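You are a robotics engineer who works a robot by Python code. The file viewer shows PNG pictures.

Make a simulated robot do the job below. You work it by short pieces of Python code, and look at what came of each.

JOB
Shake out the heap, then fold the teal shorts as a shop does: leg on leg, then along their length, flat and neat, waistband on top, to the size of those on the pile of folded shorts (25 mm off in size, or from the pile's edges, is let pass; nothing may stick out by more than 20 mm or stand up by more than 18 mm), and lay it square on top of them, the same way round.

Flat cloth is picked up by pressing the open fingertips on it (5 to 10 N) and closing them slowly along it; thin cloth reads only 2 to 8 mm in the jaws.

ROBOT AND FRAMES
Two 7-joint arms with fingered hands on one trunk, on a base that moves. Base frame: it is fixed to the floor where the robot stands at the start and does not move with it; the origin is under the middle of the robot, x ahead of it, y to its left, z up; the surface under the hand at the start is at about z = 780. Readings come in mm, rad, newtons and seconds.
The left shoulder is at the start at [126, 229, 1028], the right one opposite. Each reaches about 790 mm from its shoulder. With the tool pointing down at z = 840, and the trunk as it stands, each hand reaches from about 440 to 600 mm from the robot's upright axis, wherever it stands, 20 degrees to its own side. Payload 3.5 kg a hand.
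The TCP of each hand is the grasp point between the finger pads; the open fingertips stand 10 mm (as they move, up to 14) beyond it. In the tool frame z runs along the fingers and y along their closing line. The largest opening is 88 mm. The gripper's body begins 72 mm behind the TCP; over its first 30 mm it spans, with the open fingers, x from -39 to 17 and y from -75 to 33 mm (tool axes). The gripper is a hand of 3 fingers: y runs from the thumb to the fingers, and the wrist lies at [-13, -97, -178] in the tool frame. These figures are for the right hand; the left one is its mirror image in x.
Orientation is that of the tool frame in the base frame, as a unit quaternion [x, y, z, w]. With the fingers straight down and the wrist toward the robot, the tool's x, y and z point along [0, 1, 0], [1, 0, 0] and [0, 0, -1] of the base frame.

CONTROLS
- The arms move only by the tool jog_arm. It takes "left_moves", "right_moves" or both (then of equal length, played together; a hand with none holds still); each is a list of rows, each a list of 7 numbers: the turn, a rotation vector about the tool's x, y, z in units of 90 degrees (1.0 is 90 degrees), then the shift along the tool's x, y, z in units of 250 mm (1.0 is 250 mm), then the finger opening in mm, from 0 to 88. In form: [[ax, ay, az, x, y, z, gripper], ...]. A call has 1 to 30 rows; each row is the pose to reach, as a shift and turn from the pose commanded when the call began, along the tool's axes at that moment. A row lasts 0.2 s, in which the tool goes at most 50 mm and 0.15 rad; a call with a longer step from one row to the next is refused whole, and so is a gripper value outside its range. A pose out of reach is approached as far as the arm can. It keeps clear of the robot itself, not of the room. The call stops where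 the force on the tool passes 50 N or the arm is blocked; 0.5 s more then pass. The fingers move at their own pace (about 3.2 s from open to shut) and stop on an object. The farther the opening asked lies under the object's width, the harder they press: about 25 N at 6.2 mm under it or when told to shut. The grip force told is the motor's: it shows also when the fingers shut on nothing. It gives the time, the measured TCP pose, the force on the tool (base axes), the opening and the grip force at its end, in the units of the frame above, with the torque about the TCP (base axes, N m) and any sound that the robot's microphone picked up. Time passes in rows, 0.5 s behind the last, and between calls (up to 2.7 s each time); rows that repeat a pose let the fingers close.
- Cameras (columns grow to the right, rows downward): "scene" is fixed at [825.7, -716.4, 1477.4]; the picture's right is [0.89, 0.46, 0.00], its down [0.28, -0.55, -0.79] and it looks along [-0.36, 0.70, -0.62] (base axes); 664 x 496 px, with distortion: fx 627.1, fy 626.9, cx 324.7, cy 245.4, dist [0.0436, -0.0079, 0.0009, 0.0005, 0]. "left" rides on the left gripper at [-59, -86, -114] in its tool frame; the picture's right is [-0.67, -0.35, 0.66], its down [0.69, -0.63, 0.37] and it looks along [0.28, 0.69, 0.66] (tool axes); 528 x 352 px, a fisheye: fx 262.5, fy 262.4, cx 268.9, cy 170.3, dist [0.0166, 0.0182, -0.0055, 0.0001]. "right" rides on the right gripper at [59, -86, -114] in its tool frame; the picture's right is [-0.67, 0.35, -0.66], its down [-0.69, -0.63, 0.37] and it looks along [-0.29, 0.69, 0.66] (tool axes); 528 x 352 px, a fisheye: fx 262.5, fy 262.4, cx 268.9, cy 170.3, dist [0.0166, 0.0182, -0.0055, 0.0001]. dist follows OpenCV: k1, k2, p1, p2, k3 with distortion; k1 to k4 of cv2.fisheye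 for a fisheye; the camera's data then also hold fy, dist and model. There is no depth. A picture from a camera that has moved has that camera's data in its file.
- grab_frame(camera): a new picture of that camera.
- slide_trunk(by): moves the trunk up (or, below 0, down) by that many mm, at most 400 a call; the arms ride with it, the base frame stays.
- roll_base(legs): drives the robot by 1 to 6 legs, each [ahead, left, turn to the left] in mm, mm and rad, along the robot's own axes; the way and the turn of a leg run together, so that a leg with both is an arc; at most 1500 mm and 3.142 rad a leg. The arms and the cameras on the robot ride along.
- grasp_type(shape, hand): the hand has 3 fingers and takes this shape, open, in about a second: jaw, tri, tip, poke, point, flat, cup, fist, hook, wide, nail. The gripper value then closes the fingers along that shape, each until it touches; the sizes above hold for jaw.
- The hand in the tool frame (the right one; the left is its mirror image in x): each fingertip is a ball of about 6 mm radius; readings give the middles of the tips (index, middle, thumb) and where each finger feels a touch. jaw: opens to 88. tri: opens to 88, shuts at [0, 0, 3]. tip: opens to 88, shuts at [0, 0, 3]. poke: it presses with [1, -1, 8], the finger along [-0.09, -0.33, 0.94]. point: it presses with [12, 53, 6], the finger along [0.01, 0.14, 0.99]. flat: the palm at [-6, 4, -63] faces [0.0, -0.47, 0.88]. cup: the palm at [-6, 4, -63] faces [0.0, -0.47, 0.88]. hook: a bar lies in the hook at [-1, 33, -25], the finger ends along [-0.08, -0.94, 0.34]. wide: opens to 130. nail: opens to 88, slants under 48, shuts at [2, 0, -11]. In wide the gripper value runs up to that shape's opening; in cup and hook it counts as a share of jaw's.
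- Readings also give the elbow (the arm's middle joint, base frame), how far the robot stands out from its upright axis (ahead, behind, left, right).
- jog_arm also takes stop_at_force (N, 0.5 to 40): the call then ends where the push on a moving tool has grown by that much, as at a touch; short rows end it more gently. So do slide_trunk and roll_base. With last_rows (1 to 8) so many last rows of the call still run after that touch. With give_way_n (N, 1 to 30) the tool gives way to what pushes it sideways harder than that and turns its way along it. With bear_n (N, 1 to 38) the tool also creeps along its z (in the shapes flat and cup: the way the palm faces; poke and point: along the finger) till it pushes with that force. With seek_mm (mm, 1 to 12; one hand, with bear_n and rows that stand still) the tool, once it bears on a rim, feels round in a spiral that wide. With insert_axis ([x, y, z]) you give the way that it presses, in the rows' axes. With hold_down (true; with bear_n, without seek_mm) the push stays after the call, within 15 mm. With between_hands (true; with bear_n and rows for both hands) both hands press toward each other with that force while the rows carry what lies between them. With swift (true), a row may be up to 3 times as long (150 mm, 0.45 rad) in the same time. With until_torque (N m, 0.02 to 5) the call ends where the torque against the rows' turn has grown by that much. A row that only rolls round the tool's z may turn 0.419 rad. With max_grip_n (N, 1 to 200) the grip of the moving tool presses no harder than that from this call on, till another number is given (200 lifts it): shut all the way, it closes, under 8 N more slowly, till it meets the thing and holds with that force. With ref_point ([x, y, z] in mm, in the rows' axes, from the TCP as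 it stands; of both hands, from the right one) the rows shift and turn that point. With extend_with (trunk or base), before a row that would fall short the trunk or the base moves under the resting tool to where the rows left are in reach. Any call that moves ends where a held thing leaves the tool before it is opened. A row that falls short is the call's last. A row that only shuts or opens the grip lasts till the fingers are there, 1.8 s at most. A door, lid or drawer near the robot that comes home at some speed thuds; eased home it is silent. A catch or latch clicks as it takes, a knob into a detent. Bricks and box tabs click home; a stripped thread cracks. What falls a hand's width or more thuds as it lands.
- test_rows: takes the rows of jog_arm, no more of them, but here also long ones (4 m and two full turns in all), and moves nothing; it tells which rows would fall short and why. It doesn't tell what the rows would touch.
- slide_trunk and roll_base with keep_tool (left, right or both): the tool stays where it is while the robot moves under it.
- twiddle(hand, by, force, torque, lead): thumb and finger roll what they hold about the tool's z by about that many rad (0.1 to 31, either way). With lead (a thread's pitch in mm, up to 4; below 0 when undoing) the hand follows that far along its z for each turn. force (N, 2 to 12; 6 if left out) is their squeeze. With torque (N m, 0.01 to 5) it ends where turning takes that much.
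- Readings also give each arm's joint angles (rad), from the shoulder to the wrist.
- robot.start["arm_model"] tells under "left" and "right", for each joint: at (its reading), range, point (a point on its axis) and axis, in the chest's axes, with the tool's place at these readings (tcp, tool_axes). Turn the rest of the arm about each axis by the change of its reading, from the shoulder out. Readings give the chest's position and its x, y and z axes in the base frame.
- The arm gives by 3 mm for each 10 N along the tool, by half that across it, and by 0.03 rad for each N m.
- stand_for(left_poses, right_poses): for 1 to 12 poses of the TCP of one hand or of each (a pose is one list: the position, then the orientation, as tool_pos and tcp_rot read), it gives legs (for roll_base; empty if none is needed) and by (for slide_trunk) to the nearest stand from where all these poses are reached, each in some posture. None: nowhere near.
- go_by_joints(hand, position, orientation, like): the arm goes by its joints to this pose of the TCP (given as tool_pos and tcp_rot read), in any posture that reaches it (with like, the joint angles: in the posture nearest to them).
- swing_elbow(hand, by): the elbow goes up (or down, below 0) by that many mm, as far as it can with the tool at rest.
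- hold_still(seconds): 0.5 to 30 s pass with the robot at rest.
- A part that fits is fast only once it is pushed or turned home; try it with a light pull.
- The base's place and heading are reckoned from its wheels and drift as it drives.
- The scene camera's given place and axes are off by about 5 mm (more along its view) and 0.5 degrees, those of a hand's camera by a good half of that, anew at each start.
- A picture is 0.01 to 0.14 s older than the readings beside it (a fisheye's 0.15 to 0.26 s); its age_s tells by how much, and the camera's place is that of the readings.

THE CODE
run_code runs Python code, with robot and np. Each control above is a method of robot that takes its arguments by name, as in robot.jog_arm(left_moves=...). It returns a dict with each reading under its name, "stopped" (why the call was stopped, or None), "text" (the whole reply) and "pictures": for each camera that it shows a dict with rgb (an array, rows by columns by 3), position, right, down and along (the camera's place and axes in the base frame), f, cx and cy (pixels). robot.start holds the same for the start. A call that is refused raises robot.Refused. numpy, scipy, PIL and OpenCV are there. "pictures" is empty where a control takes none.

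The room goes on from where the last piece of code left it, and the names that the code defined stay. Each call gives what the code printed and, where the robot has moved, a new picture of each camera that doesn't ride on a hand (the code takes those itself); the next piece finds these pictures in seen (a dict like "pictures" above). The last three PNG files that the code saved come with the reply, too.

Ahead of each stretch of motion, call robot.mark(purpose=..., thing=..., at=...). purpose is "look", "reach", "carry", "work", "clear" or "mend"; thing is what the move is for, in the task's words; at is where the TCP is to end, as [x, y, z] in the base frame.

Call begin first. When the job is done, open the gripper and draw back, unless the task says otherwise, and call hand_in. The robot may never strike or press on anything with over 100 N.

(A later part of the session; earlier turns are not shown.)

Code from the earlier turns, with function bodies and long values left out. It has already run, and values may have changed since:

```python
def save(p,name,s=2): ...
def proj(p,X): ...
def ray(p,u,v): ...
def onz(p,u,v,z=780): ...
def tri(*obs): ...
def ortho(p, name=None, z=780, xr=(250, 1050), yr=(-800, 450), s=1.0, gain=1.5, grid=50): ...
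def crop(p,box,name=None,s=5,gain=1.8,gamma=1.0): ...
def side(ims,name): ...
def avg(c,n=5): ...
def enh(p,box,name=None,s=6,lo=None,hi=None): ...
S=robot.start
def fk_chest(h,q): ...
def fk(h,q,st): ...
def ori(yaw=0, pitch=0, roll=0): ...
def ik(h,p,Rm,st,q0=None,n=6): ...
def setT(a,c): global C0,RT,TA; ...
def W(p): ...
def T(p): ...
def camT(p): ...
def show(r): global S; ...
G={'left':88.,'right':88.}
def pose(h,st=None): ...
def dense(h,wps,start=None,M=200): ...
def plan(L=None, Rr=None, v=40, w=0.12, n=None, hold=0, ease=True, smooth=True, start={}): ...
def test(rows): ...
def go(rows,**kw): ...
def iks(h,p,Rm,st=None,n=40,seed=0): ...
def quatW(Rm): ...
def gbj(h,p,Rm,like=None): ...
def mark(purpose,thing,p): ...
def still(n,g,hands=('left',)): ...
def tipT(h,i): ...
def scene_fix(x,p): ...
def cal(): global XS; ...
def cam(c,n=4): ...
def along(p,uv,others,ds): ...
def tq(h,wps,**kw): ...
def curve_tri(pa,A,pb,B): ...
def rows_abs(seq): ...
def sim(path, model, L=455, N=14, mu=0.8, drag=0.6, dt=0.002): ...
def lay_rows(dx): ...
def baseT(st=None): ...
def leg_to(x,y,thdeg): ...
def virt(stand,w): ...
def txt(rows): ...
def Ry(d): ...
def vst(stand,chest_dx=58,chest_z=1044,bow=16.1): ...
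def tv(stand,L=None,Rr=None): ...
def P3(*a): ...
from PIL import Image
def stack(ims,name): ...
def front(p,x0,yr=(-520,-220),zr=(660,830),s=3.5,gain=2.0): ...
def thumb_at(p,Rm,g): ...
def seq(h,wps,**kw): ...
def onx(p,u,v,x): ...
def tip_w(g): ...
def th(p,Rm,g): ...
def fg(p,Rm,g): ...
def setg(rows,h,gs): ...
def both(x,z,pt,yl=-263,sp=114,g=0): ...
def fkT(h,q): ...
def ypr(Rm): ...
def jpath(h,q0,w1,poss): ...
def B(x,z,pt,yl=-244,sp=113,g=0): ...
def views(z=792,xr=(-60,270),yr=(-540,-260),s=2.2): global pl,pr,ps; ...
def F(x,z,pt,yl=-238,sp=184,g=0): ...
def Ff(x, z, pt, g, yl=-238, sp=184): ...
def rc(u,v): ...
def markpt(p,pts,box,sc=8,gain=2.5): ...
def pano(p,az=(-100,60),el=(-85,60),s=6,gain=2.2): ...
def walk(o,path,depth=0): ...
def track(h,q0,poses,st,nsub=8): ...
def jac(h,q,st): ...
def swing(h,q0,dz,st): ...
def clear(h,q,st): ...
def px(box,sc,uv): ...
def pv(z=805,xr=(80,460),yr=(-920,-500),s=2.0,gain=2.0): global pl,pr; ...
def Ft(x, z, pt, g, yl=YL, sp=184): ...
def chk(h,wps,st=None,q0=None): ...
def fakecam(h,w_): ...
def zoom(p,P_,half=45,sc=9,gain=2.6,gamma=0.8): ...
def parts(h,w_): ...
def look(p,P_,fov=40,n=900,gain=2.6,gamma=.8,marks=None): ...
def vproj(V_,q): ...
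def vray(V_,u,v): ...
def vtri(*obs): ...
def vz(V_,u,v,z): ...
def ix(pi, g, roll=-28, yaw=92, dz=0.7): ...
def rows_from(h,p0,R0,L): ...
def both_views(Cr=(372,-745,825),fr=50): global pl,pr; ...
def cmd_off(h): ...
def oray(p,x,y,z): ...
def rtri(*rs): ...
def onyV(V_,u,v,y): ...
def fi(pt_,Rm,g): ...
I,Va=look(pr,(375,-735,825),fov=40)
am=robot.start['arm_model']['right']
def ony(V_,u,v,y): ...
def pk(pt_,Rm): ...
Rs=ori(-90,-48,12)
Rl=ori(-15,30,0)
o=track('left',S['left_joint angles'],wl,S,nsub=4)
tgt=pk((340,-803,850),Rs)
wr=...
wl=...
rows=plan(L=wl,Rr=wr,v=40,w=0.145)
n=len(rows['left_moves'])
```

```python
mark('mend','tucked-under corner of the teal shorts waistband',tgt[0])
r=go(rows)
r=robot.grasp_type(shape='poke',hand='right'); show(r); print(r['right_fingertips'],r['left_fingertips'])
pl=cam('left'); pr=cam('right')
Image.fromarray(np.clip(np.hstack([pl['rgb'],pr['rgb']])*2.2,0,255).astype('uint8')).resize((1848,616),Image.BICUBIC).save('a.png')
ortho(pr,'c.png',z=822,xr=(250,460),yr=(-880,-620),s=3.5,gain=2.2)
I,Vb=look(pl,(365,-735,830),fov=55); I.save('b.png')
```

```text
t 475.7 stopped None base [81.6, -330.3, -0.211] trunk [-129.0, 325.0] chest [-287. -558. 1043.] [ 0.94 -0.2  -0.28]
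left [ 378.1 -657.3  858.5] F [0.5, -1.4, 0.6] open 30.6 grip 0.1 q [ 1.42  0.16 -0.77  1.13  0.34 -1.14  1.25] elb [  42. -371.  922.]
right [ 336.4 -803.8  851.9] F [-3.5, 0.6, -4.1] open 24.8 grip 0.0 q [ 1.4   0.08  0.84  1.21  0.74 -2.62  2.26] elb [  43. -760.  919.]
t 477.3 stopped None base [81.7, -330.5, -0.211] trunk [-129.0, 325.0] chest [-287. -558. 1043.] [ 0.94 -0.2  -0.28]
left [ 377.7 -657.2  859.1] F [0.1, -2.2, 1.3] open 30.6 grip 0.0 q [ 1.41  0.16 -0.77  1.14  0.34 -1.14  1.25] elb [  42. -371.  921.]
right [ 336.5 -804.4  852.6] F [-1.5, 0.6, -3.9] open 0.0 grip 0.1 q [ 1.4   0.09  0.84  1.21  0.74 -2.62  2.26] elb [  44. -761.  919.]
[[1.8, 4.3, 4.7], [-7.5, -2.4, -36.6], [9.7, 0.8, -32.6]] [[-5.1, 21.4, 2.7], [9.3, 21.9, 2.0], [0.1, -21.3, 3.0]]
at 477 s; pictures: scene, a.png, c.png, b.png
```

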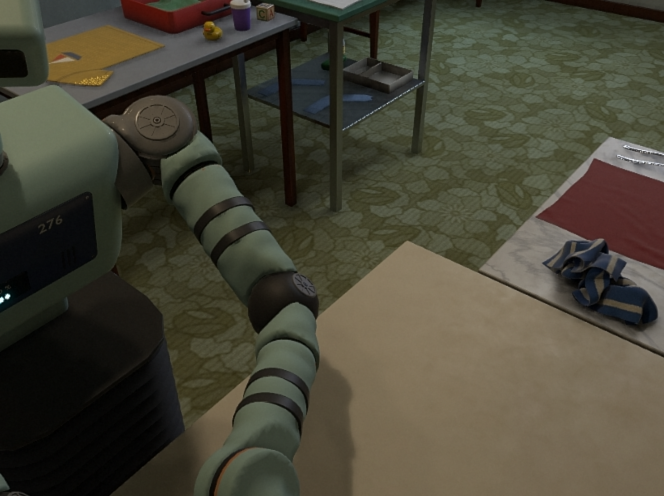

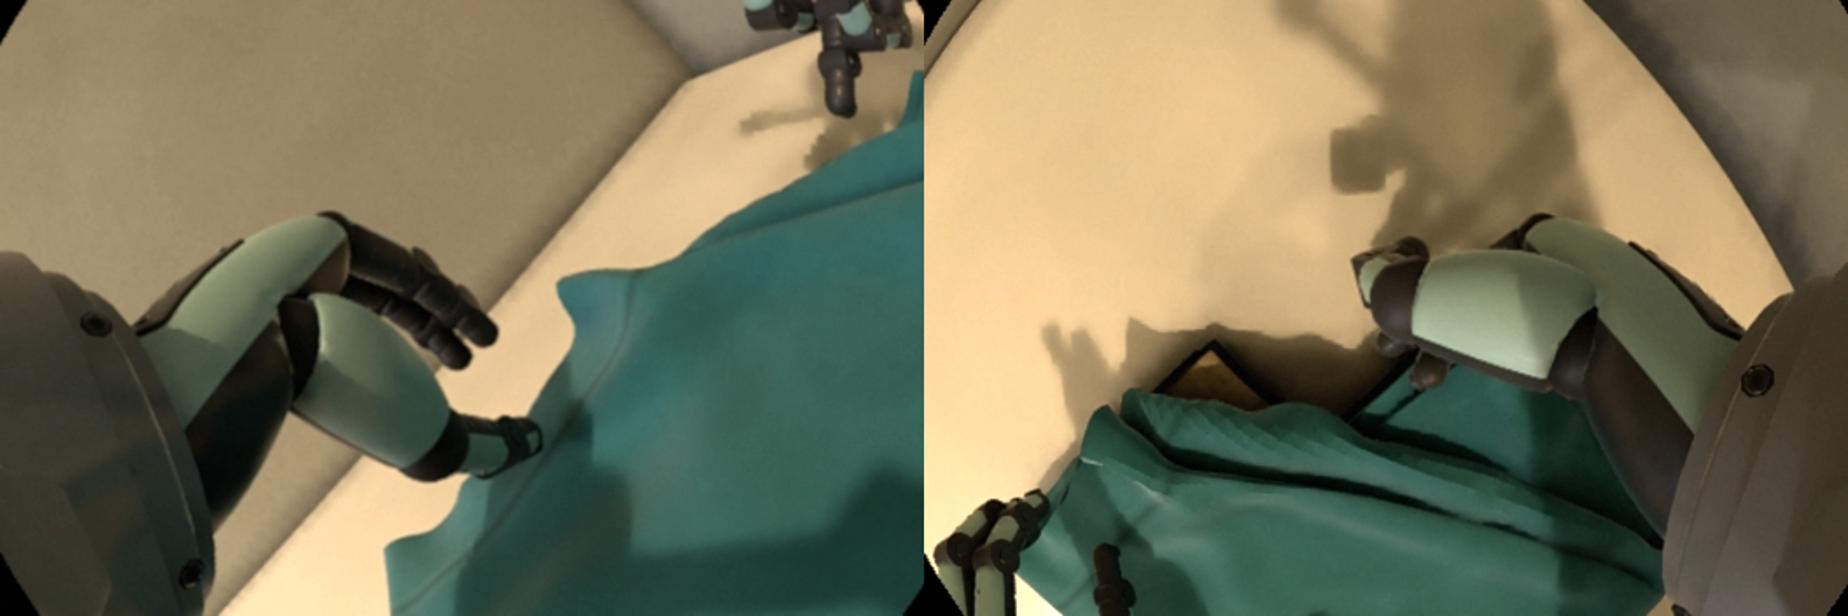

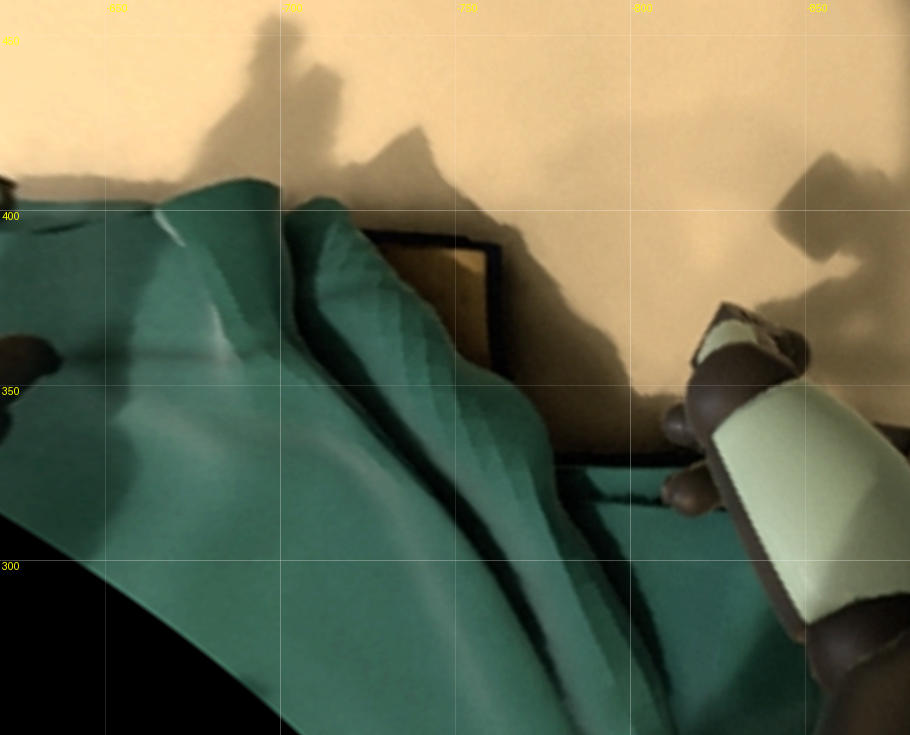

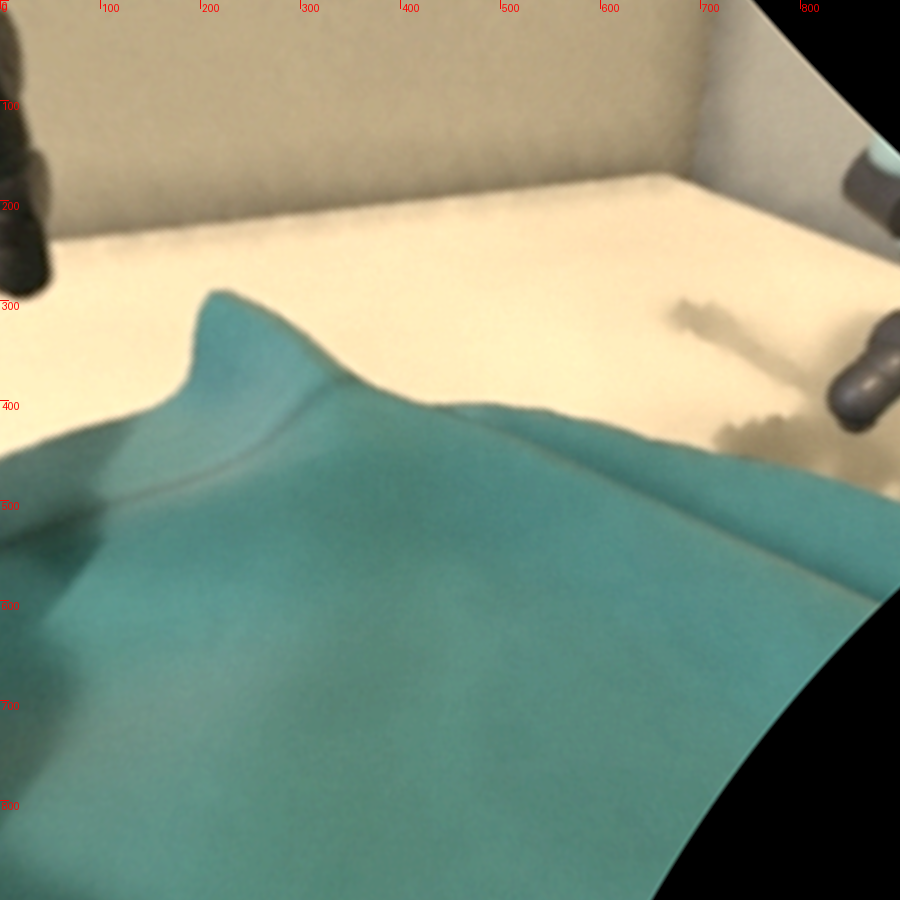

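```python
def pk(pt_,Rm): return (np.array(pt_,float)-Rm@np.array([1.8,4.3,4.7]),Rm,0)
G['right']=0
Rs=ori(-79,-48,12)
wr=[pk((339,-793,830),Rs),pk((339,-786,819),Rs)]
wl=[th((362,-652,830),Rl,30),th((362,-652,821.5),Rl,30)]
rows=plan(L=wl,Rr=wr,v=9,w=0.06,hold=1); print(len(rows['left_moves']),robot.test_rows(**rows)['text'].split('\n')[0])
mark('mend','tucked-under corner of the teal shorts waistband',wr[-1][0])
r=go(rows); print(r['text'][-600:])
pl=cam('left'); pr=cam('right')
Image.fromarray(np.clip(np.hstack([pl['rgb'],pr['rgb']])*2.2,0,255).astype('uint8')).resize((1848,616),Image.BICUBIC).save('a.png')
ortho(pr,'c.png',z=822,xr=(250,460),yr=(-880,-620),s=3.5,gain=2.6)
p,Rm=pose('right'); print('tip',p+Rm@np.array(r['right_fingertips'][0]))
p,Rm=pose('left'); print('thumb',p+Rm@np.array(r['left_fingertips'][2]))
```

```text
8 every row is in reach
t 479.8 stopped None base [81.6, -330.3, -0.211] trunk [-129.0, 325.0] chest [-288. -557. 1043.] [ 0.94 -0.2  -0.28]
left [ 377.4 -656.5  835.9] F [-0.3, -0.6, 7.2] open 31.0 grip 0.0 q [ 1.38  0.15 -0.79  1.1   0.29 -1.08  1.26] elb [  37. -373.  912.]
right [ 337.8 -787.4  824.6] F [-4.2, -0.3, -1.5] open 0.0 grip 0.1 q [ 1.35  0.12  0.76  1.1   0.78 -2.5   2.07] elb [  41. -774.  911.]
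 [[2.8, 0.6, 2.2], [-7.7, -3.0, -39.5], [6.1, -2.9, -34.1]]
right_touch: [-, [-11.0, 31.6, -21.6], -]
right_joint angles: [1.354, 0.124, 0.756, 1.1, 0.785, -2.501, 2.066]
right_elbow: [413.0, -624.0, 911.0]
left joints allow a turn about the tool's z of: [0.698, -0.873]
right joints allow a turn about the tool's z of: [0.524, -2.269]
trunk travel left (down, up): [-129.0, 325.0]
robot x, y, heading: [81.6, -330.3, -0.211]
stands out: [760.0, 260.0, 310.0, 370.0]
chest position: [136.6, -343.6, 1043.1]
chest axes: [[0.9394, -0.1998, -0.2787], [0.2082, 0.9781, 0.0004], [0.2725, -0.0584, 0.9604]]
tip [ 340.60733296 -785.57989479  823.3264874 ]
thumb [ 360.92215797 -651.75250429  823.55915742]
at 480 s; pictures: scene, a.png, c.png
```

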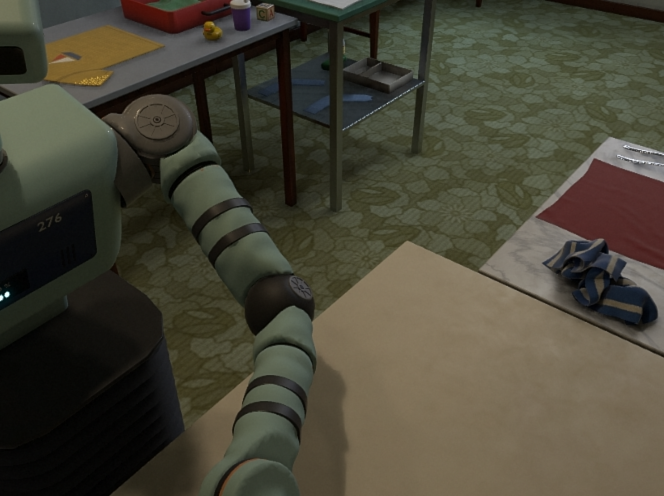

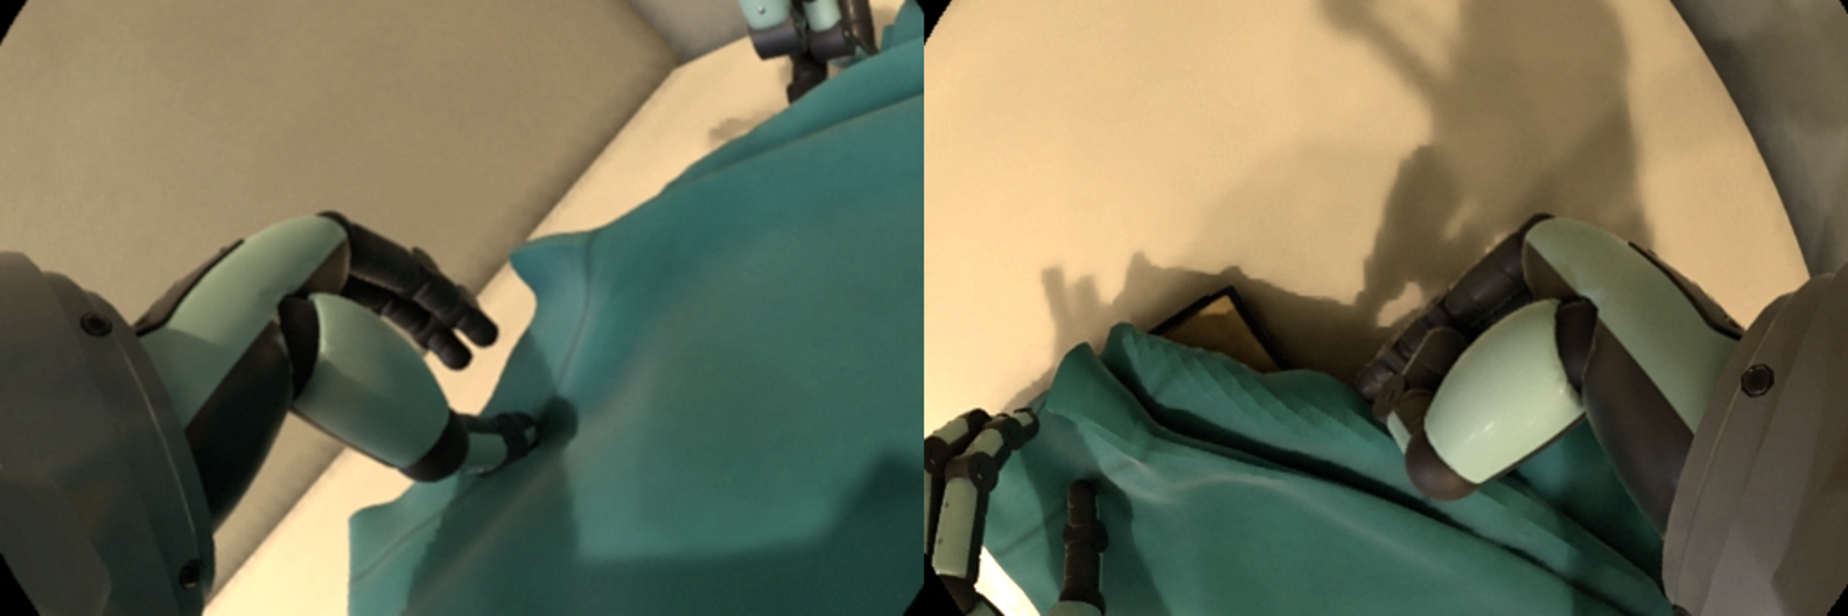

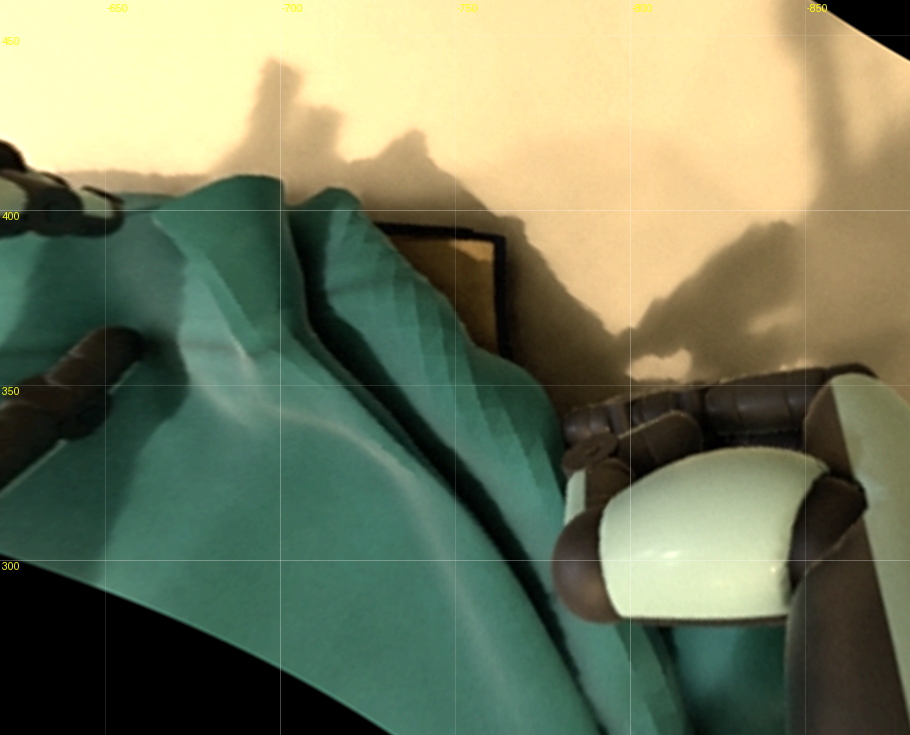

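```python
def pk(pt_,Rm): return (np.array(pt_,float)-Rm@np.array([2.8,0.6,2.2]),Rm,0)
Rs=ori(-75,-40,6)
p,Rm=pose('right'); print('touch at',(p+Rm@np.array([-11,31.6,-21.6])).round(1))
w_=pk((340,-783,818.5),Rs); print('knuckle then',(w_[0]+Rs@np.array([-11,31.6,-21.6])).round(1))
wr=[pk((341,-785,822),ori(-77,-43,8)),w_,pk((340,-765,818),Rs),pk((341,-745,818.5),Rs)]
chk('right',wr)
rows=plan(Rr=wr,v=6,w=0.06); print(len(rows['right_moves']),robot.test_rows(**rows)['text'].split('\n')[0])
r=go(rows,stop_at_force=9); print(r['right_touch'])
def peek(z=825):
    global pl,pr
    pl=cam('left'); pr=cam('right')
    Image.fromarray(np.clip(np.hstack([pl['rgb'],pr['rgb']])*2.2,0,255).astype('uint8')).resize((1848,616),Image.BICUBIC).save('a.png')
    ortho(pr,'c.png',z=z,xr=(250,460),yr=(-880,-620),s=3.5,gain=2.6)
    p,Rm=pose('right'); print('tip',(p+Rm@np.array(S['right_fingertips'][0])).round(1))
peek()
```

```text
touch at [ 336.2 -825.6  813.4]
knuckle then [ 337.  -824.2  815.4]
right j4 [0.99, 0.96, 0.97, 0.97] table [77.0, 80.0, 79.0, 80.0] ('wall', [135.0, 148.0, 166.0, 170.0]) err 0 q [ 1.41  0.09  0.61  0.97  0.68 -2.47  2.12]
12 every row is in reach
t 482.9 stopped None base [81.6, -330.3, -0.211] trunk [-129.0, 325.0] chest [-288. -557. 1043.] [ 0.94 -0.2  -0.28]
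left [ 378.1 -656.4  836.5] F [1.0, -2.3, 7.8] open 31.7 grip 0.1 q [ 1.38  0.15 -0.79  1.1   0.29 -1.08  1.26] elb [  37. -373.  912.]
right [ 338.7 -746.2  819.1] F [0.0, -0.1, 0.8] open 0.0 grip 0.0 q [ 1.41  0.07  0.64  1.    0.66 -2.49  2.12] elb [  44. -750.  924.]
[[4.3, 2.4, 8.6], None, None]
tip [ 340.1 -743.1  818.7]
at 483 s; pictures: scene, a.png, c.png
```

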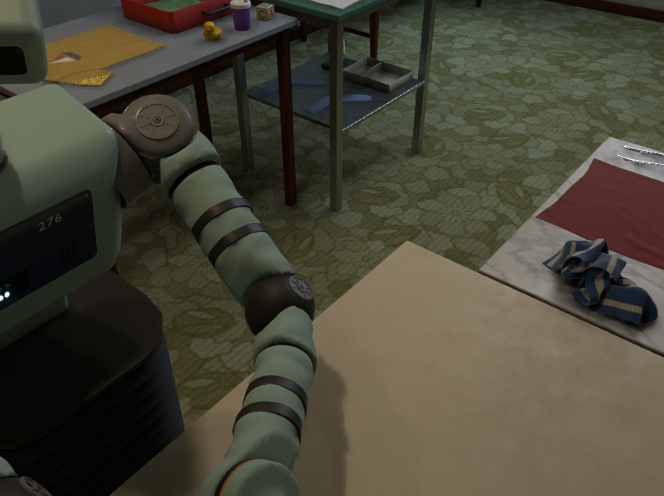

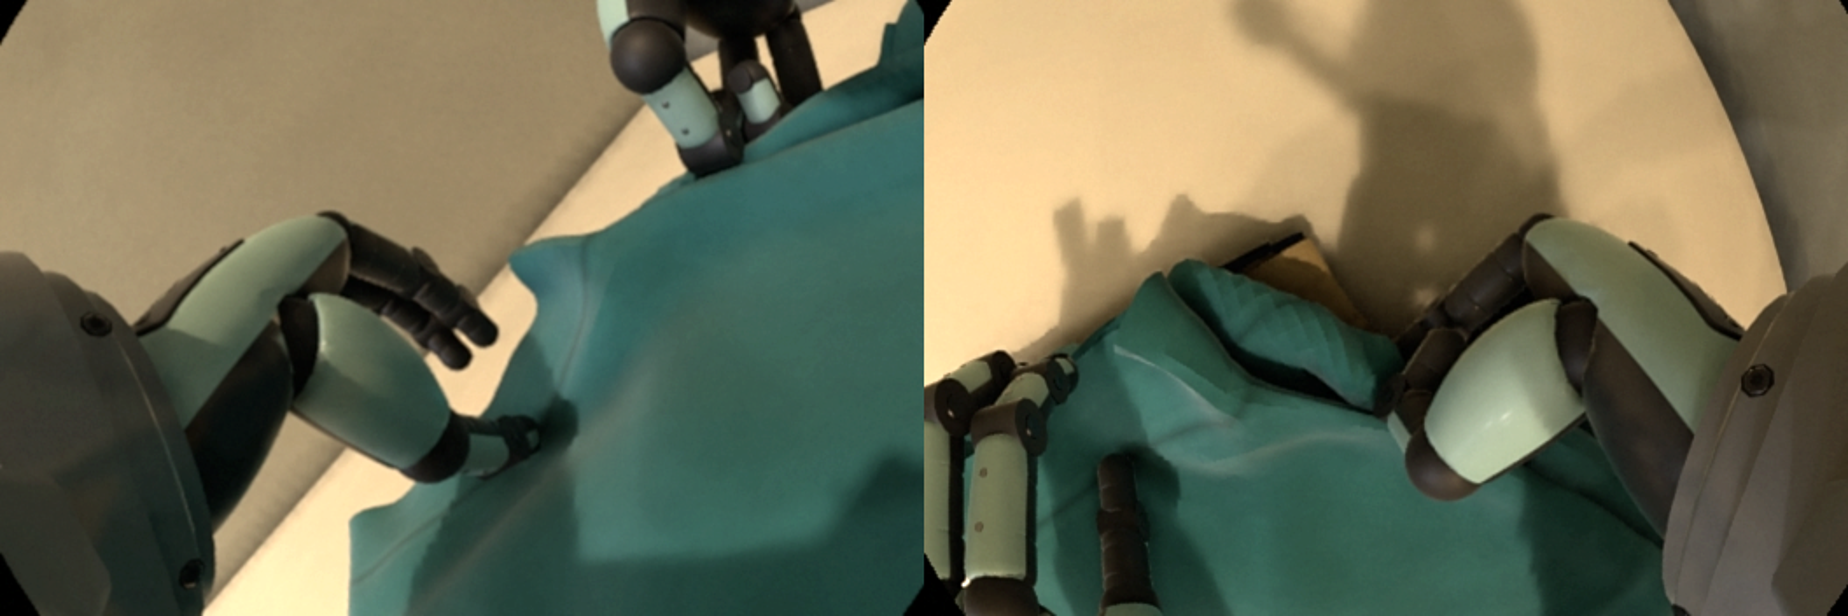

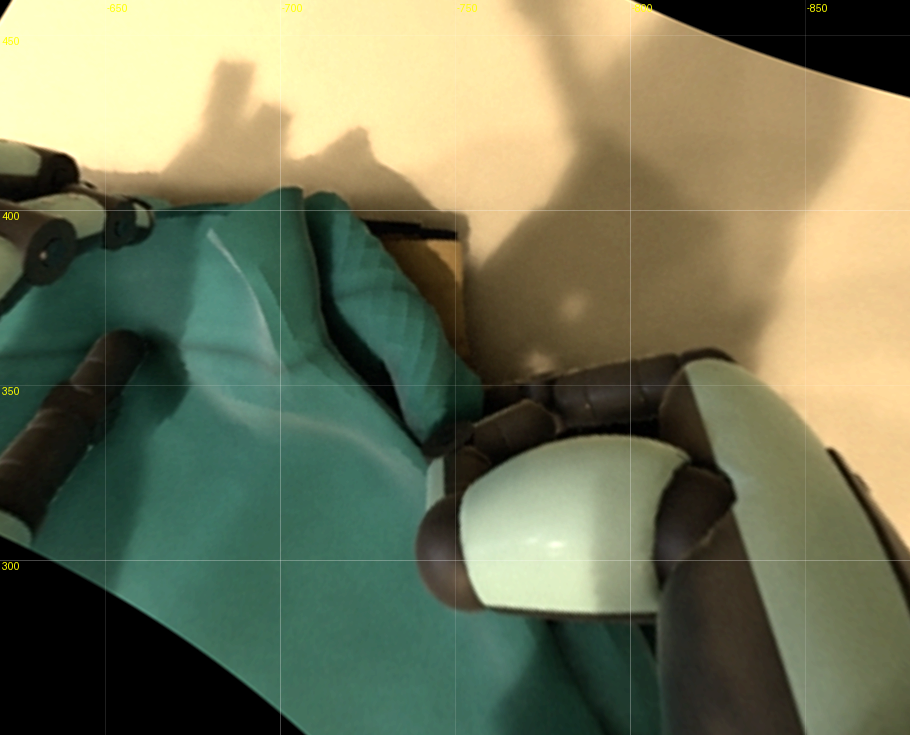

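```python
Rs2=ori(-80,-44,10)
wr=[pk((341,-738,824),ori(-77,-42,7)),pk((346,-733,829),Rs2),pk((362,-733,830),Rs2),pk((378,-737,834),ori(-82,-46,14))]
chk('right',wr)
rows=plan(Rr=wr,v=6,w=0.06); print(len(rows['right_moves']),robot.test_rows(**rows)['text'].split('\n')[0])
r=go(rows); print(r['right_touch'])
peek(832)
```

```text
right j4 [1.0, 1.05, 0.91, 0.89] table [79.0, 74.0, 89.0, 90.0] ('wall', [170.0, 170.0, 170.0, 170.0]) err 0 q [ 1.43  0.15  0.6   0.89  0.67 -2.21  2.09]
11 every row is in reach
t 485.5 stopped None base [81.6, -330.3, -0.211] trunk [-129.0, 325.0] chest [-288. -557. 1043.] [ 0.94 -0.2  -0.28]
left [ 377.9 -656.6  837. ] F [1.2, -1.2, 8.8] open 30.2 grip 0.0 q [ 1.39  0.15 -0.79  1.1   0.29 -1.08  1.26] elb [  37. -373.  912.]
right [ 374.8 -739.3  835.5] F [0.2, 1.7, 0.4] open 0.0 grip 0.1 q [ 1.43  0.13  0.62  0.93  0.66 -2.25  2.1 ] elb [  50. -763.  934.]
Traceback (most recent call last):
  File "code232", line 5, in <module>
    r=go(rows); print(r['right_touch'])
                      ~^^^^^^^^^^^^^^^
KeyError: 'right_touch'
at 486 s; pictures: scene
```

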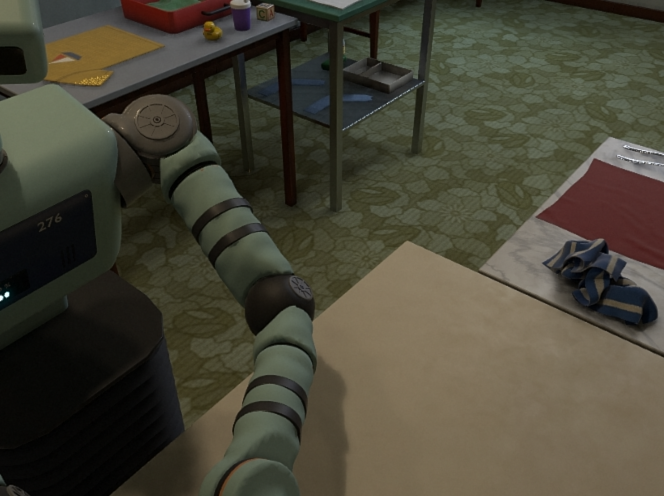

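```python
peek(832)
I,Vb=look(pl,(375,-735,835),fov=45); I.save('b.png')
```

```text
tip [ 377.1 -738.1  831.7]
at 486 s; pictures: a.png, c.png, b.png
```

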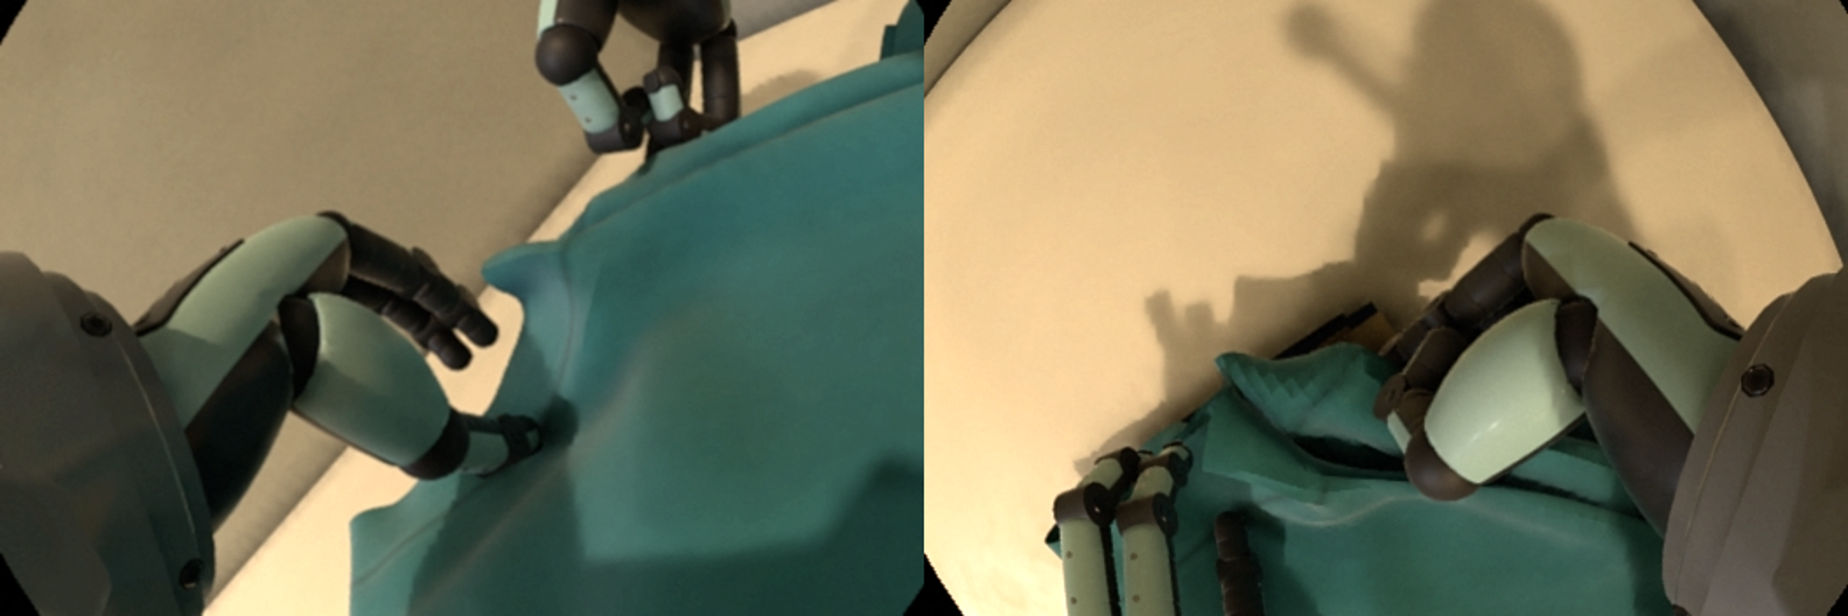

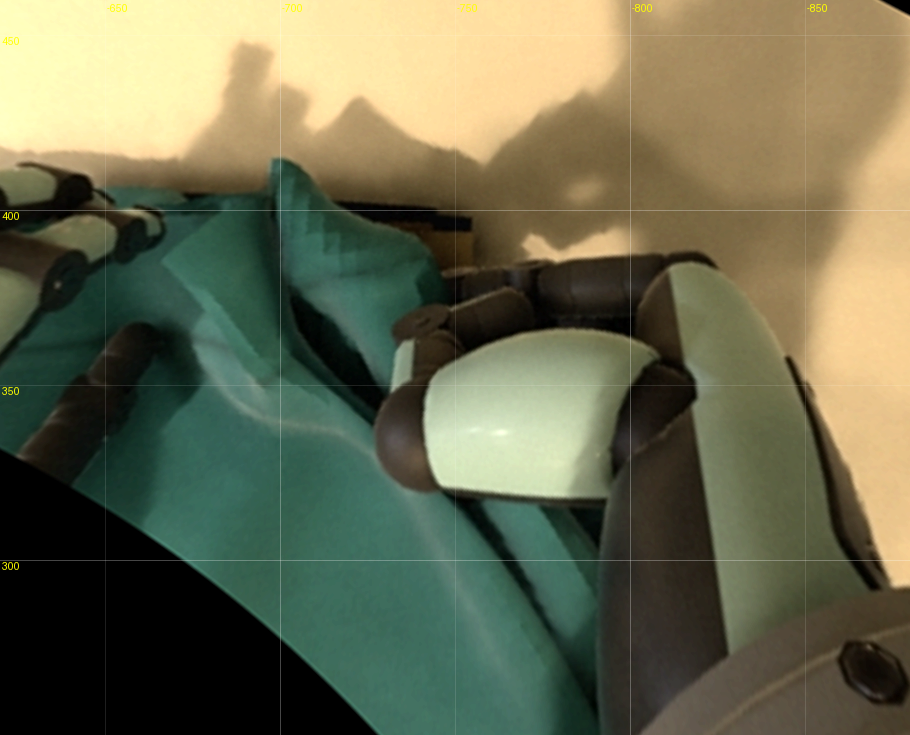

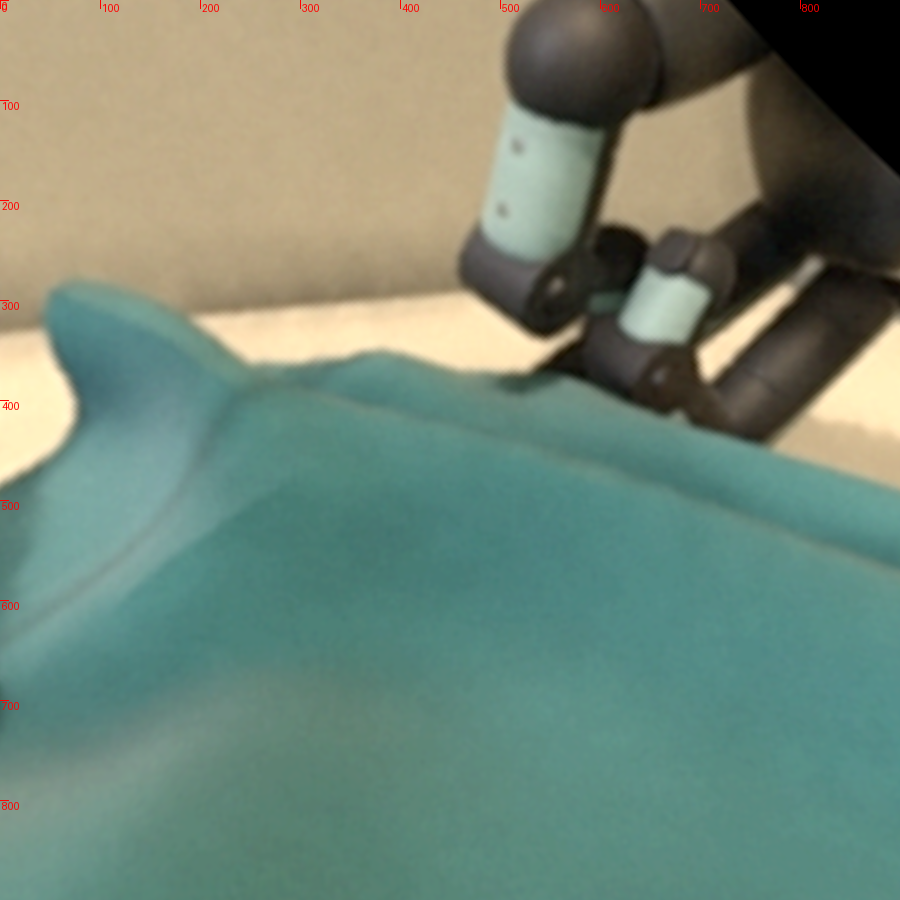

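```python
wr=[pk((379,-734,842),ori(-82,-49,14)),pk((381,-731,854),ori(-84,-53,16))]
chk('right',wr)
rows=plan(Rr=wr,v=6,w=0.06); print(len(rows['right_moves']),robot.test_rows(**rows)['text'].split('\n')[0])
r=go(rows); print(r.get('right_touch'))
peek(845)
I,Vb=look(pl,(385,-730,845),fov=45); I.save('b.png')
```

```text
right j4 [0.86, 0.9] table [99.0, 97.0] ('wall', [166.0, 157.0]) err 0 q [ 1.46  0.15  0.69  0.9   0.73 -2.23  2.09]
6 every row is in reach
t 487.2 stopped None base [81.6, -330.3, -0.211] trunk [-129.0, 325.0] chest [-288. -557. 1043.] [ 0.94 -0.2  -0.28]
left [ 378.1 -656.5  836.8] F [0.8, -1.5, 8.4] open 31.3 grip 0.0 q [ 1.39  0.15 -0.79  1.1   0.29 -1.08  1.26] elb [  37. -373.  912.]
right [ 378.1 -732.5  854.8] F [0.2, -0.3, -0.3] open 0.0 grip 0.1 q [ 1.46  0.13  0.71  0.92  0.73 -2.27  2.1 ] elb [  53. -765.  942.]
None
tip [ 379.9 -730.5  854.4]
at 487 s; pictures: scene, a.png, c.png, b.png
```

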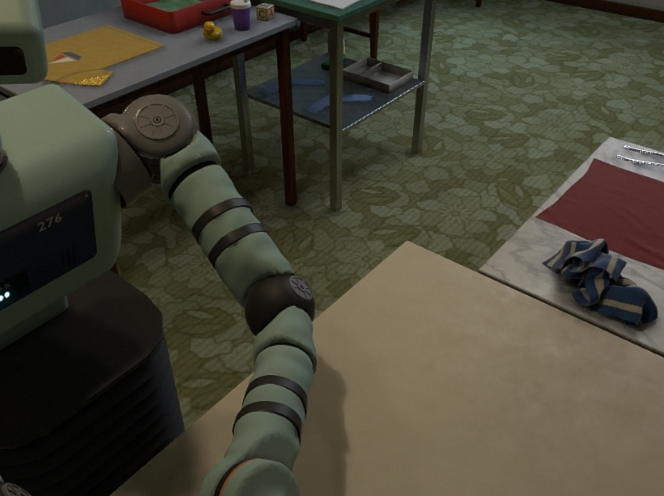

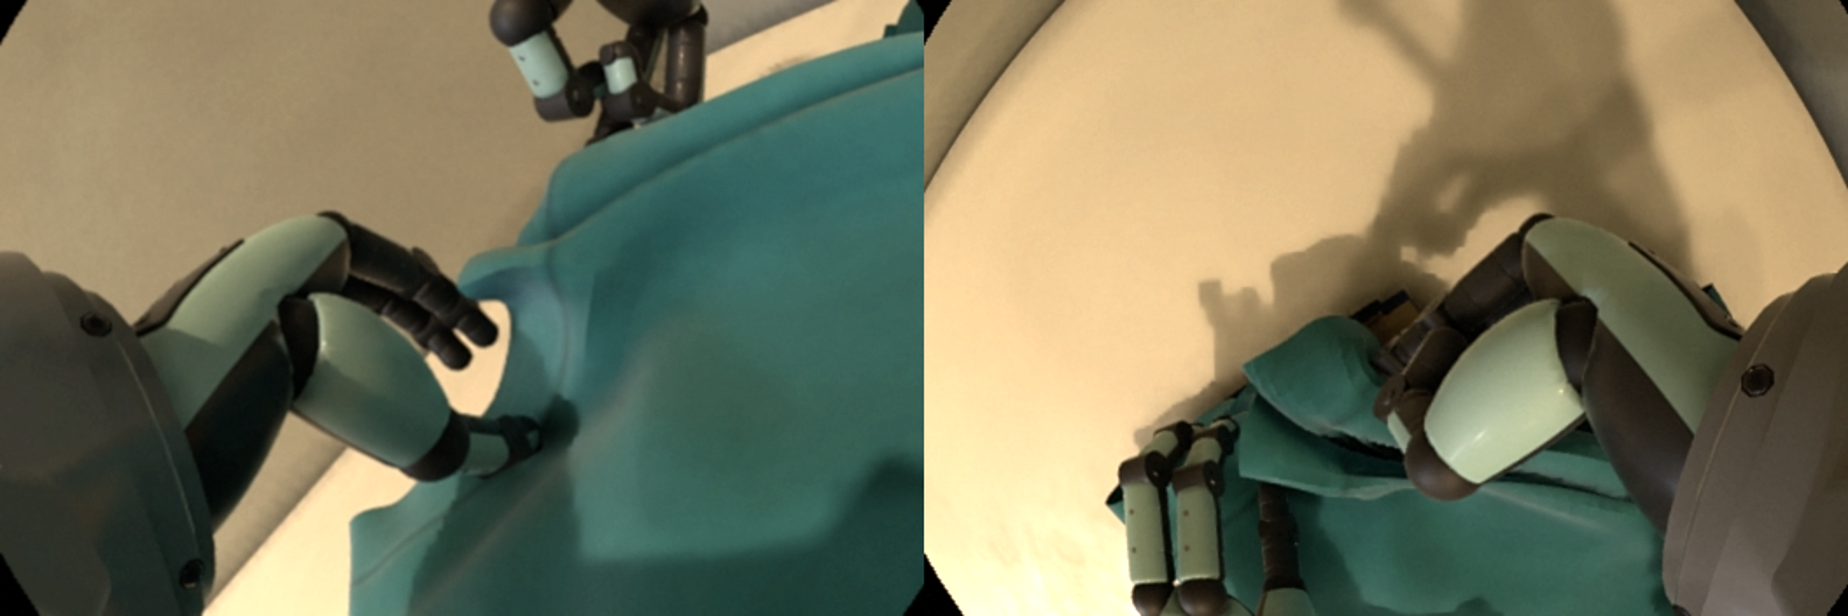

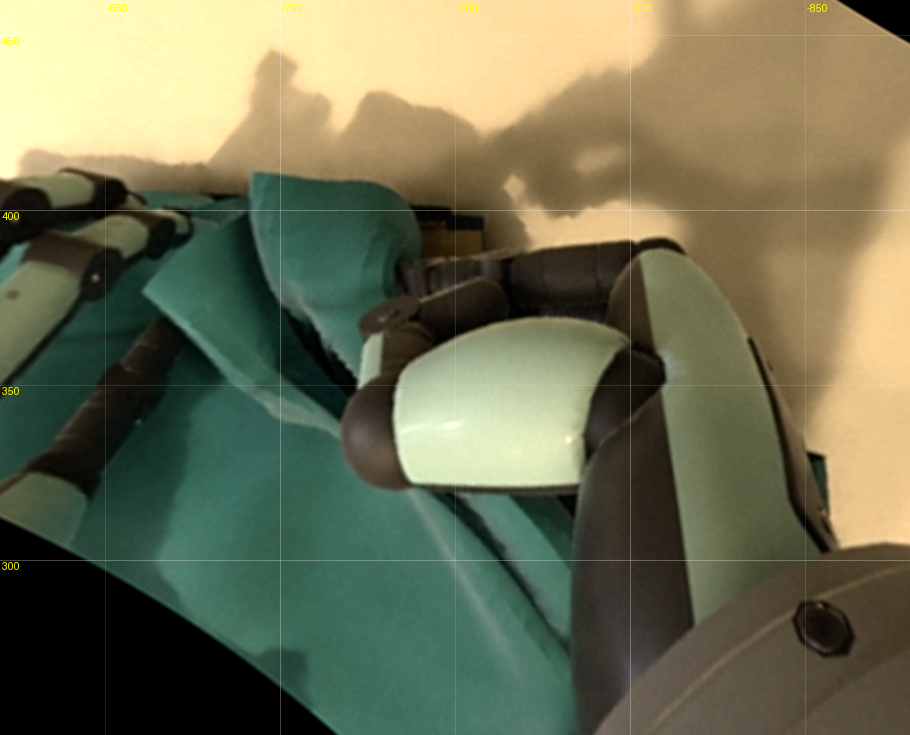

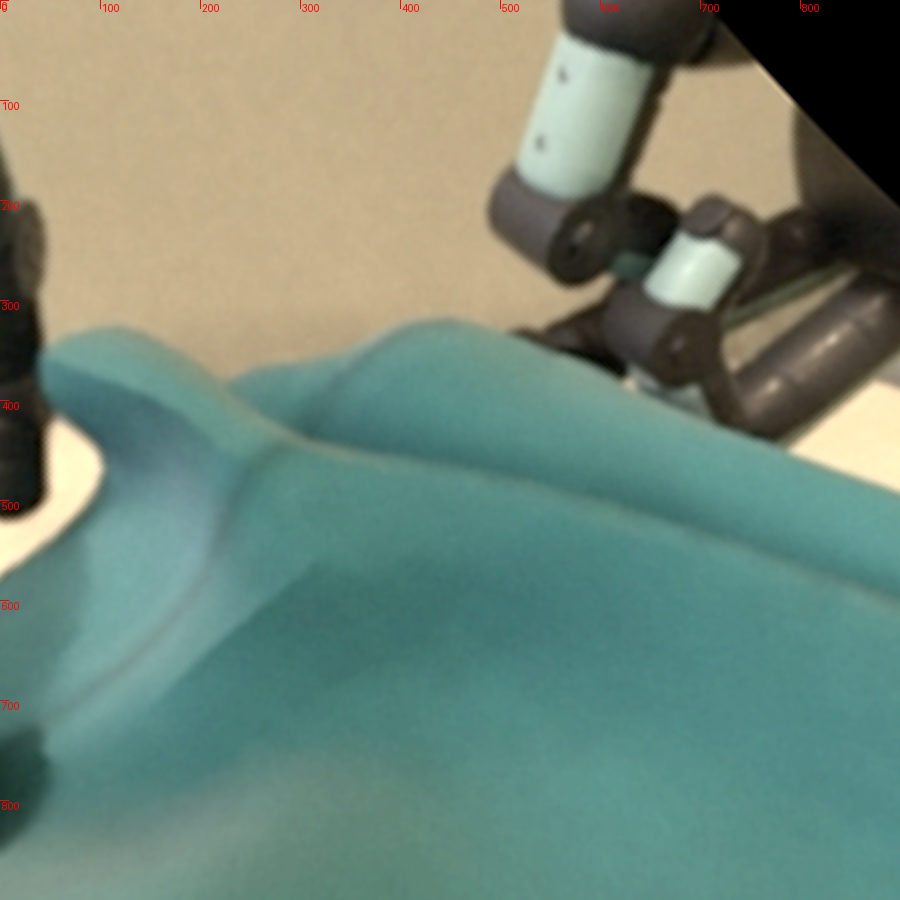

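```python
wr=[pk((389,-738,849),ori(-84,-53,18)),pk((398,-748,840),ori(-85,-52,22)),pk((409,-756,832),ori(-86,-50,26)),pk((424,-768,828),ori(-86,-48,30)),pk((430,-790,832),ori(-86,-45,32))]
chk('right',wr)
rows=plan(Rr=wr,v=7,w=0.06); print(len(rows['right_moves']),robot.test_rows(**rows)['text'].split('\n')[0])
r=go(rows); print(r.get('right_touch'))
peek(822)
I,Vb=look(pl,(385,-730,835),fov=45); I.save('b.png')
```

```text
right j4 [0.87, 0.91, 0.93, 0.9, 0.9] table [96.0, 82.0, 71.0, 70.0, 70.0] ('wall', [150.0, 143.0, 142.0, 136.0, 124.0]) err 0 q [ 1.33  0.25  0.53  0.9   0.6  -1.72  1.81]
15 every row is in reach
t 490.7 stopped None base [81.6, -330.3, -0.211] trunk [-129.0, 325.0] chest [-288. -558. 1044.] [ 0.94 -0.2  -0.28]
left [ 377.8 -656.7  836.8] F [1.0, -0.9, 8.7] open 30.6 grip 0.0 q [ 1.38  0.15 -0.79  1.1   0.29 -1.08  1.26] elb [  37. -373.  913.]
right [ 426.9 -792.   832.3] F [1.3, 1.9, -0.4] open 0.0 grip 0.0 q [ 1.31  0.25  0.5   0.94  0.63 -1.74  1.83] elb [  41. -806.  913.]
None
tip [ 428.9 -790.2  832.7]
at 491 s; pictures: scene, a.png, c.png, b.png
```

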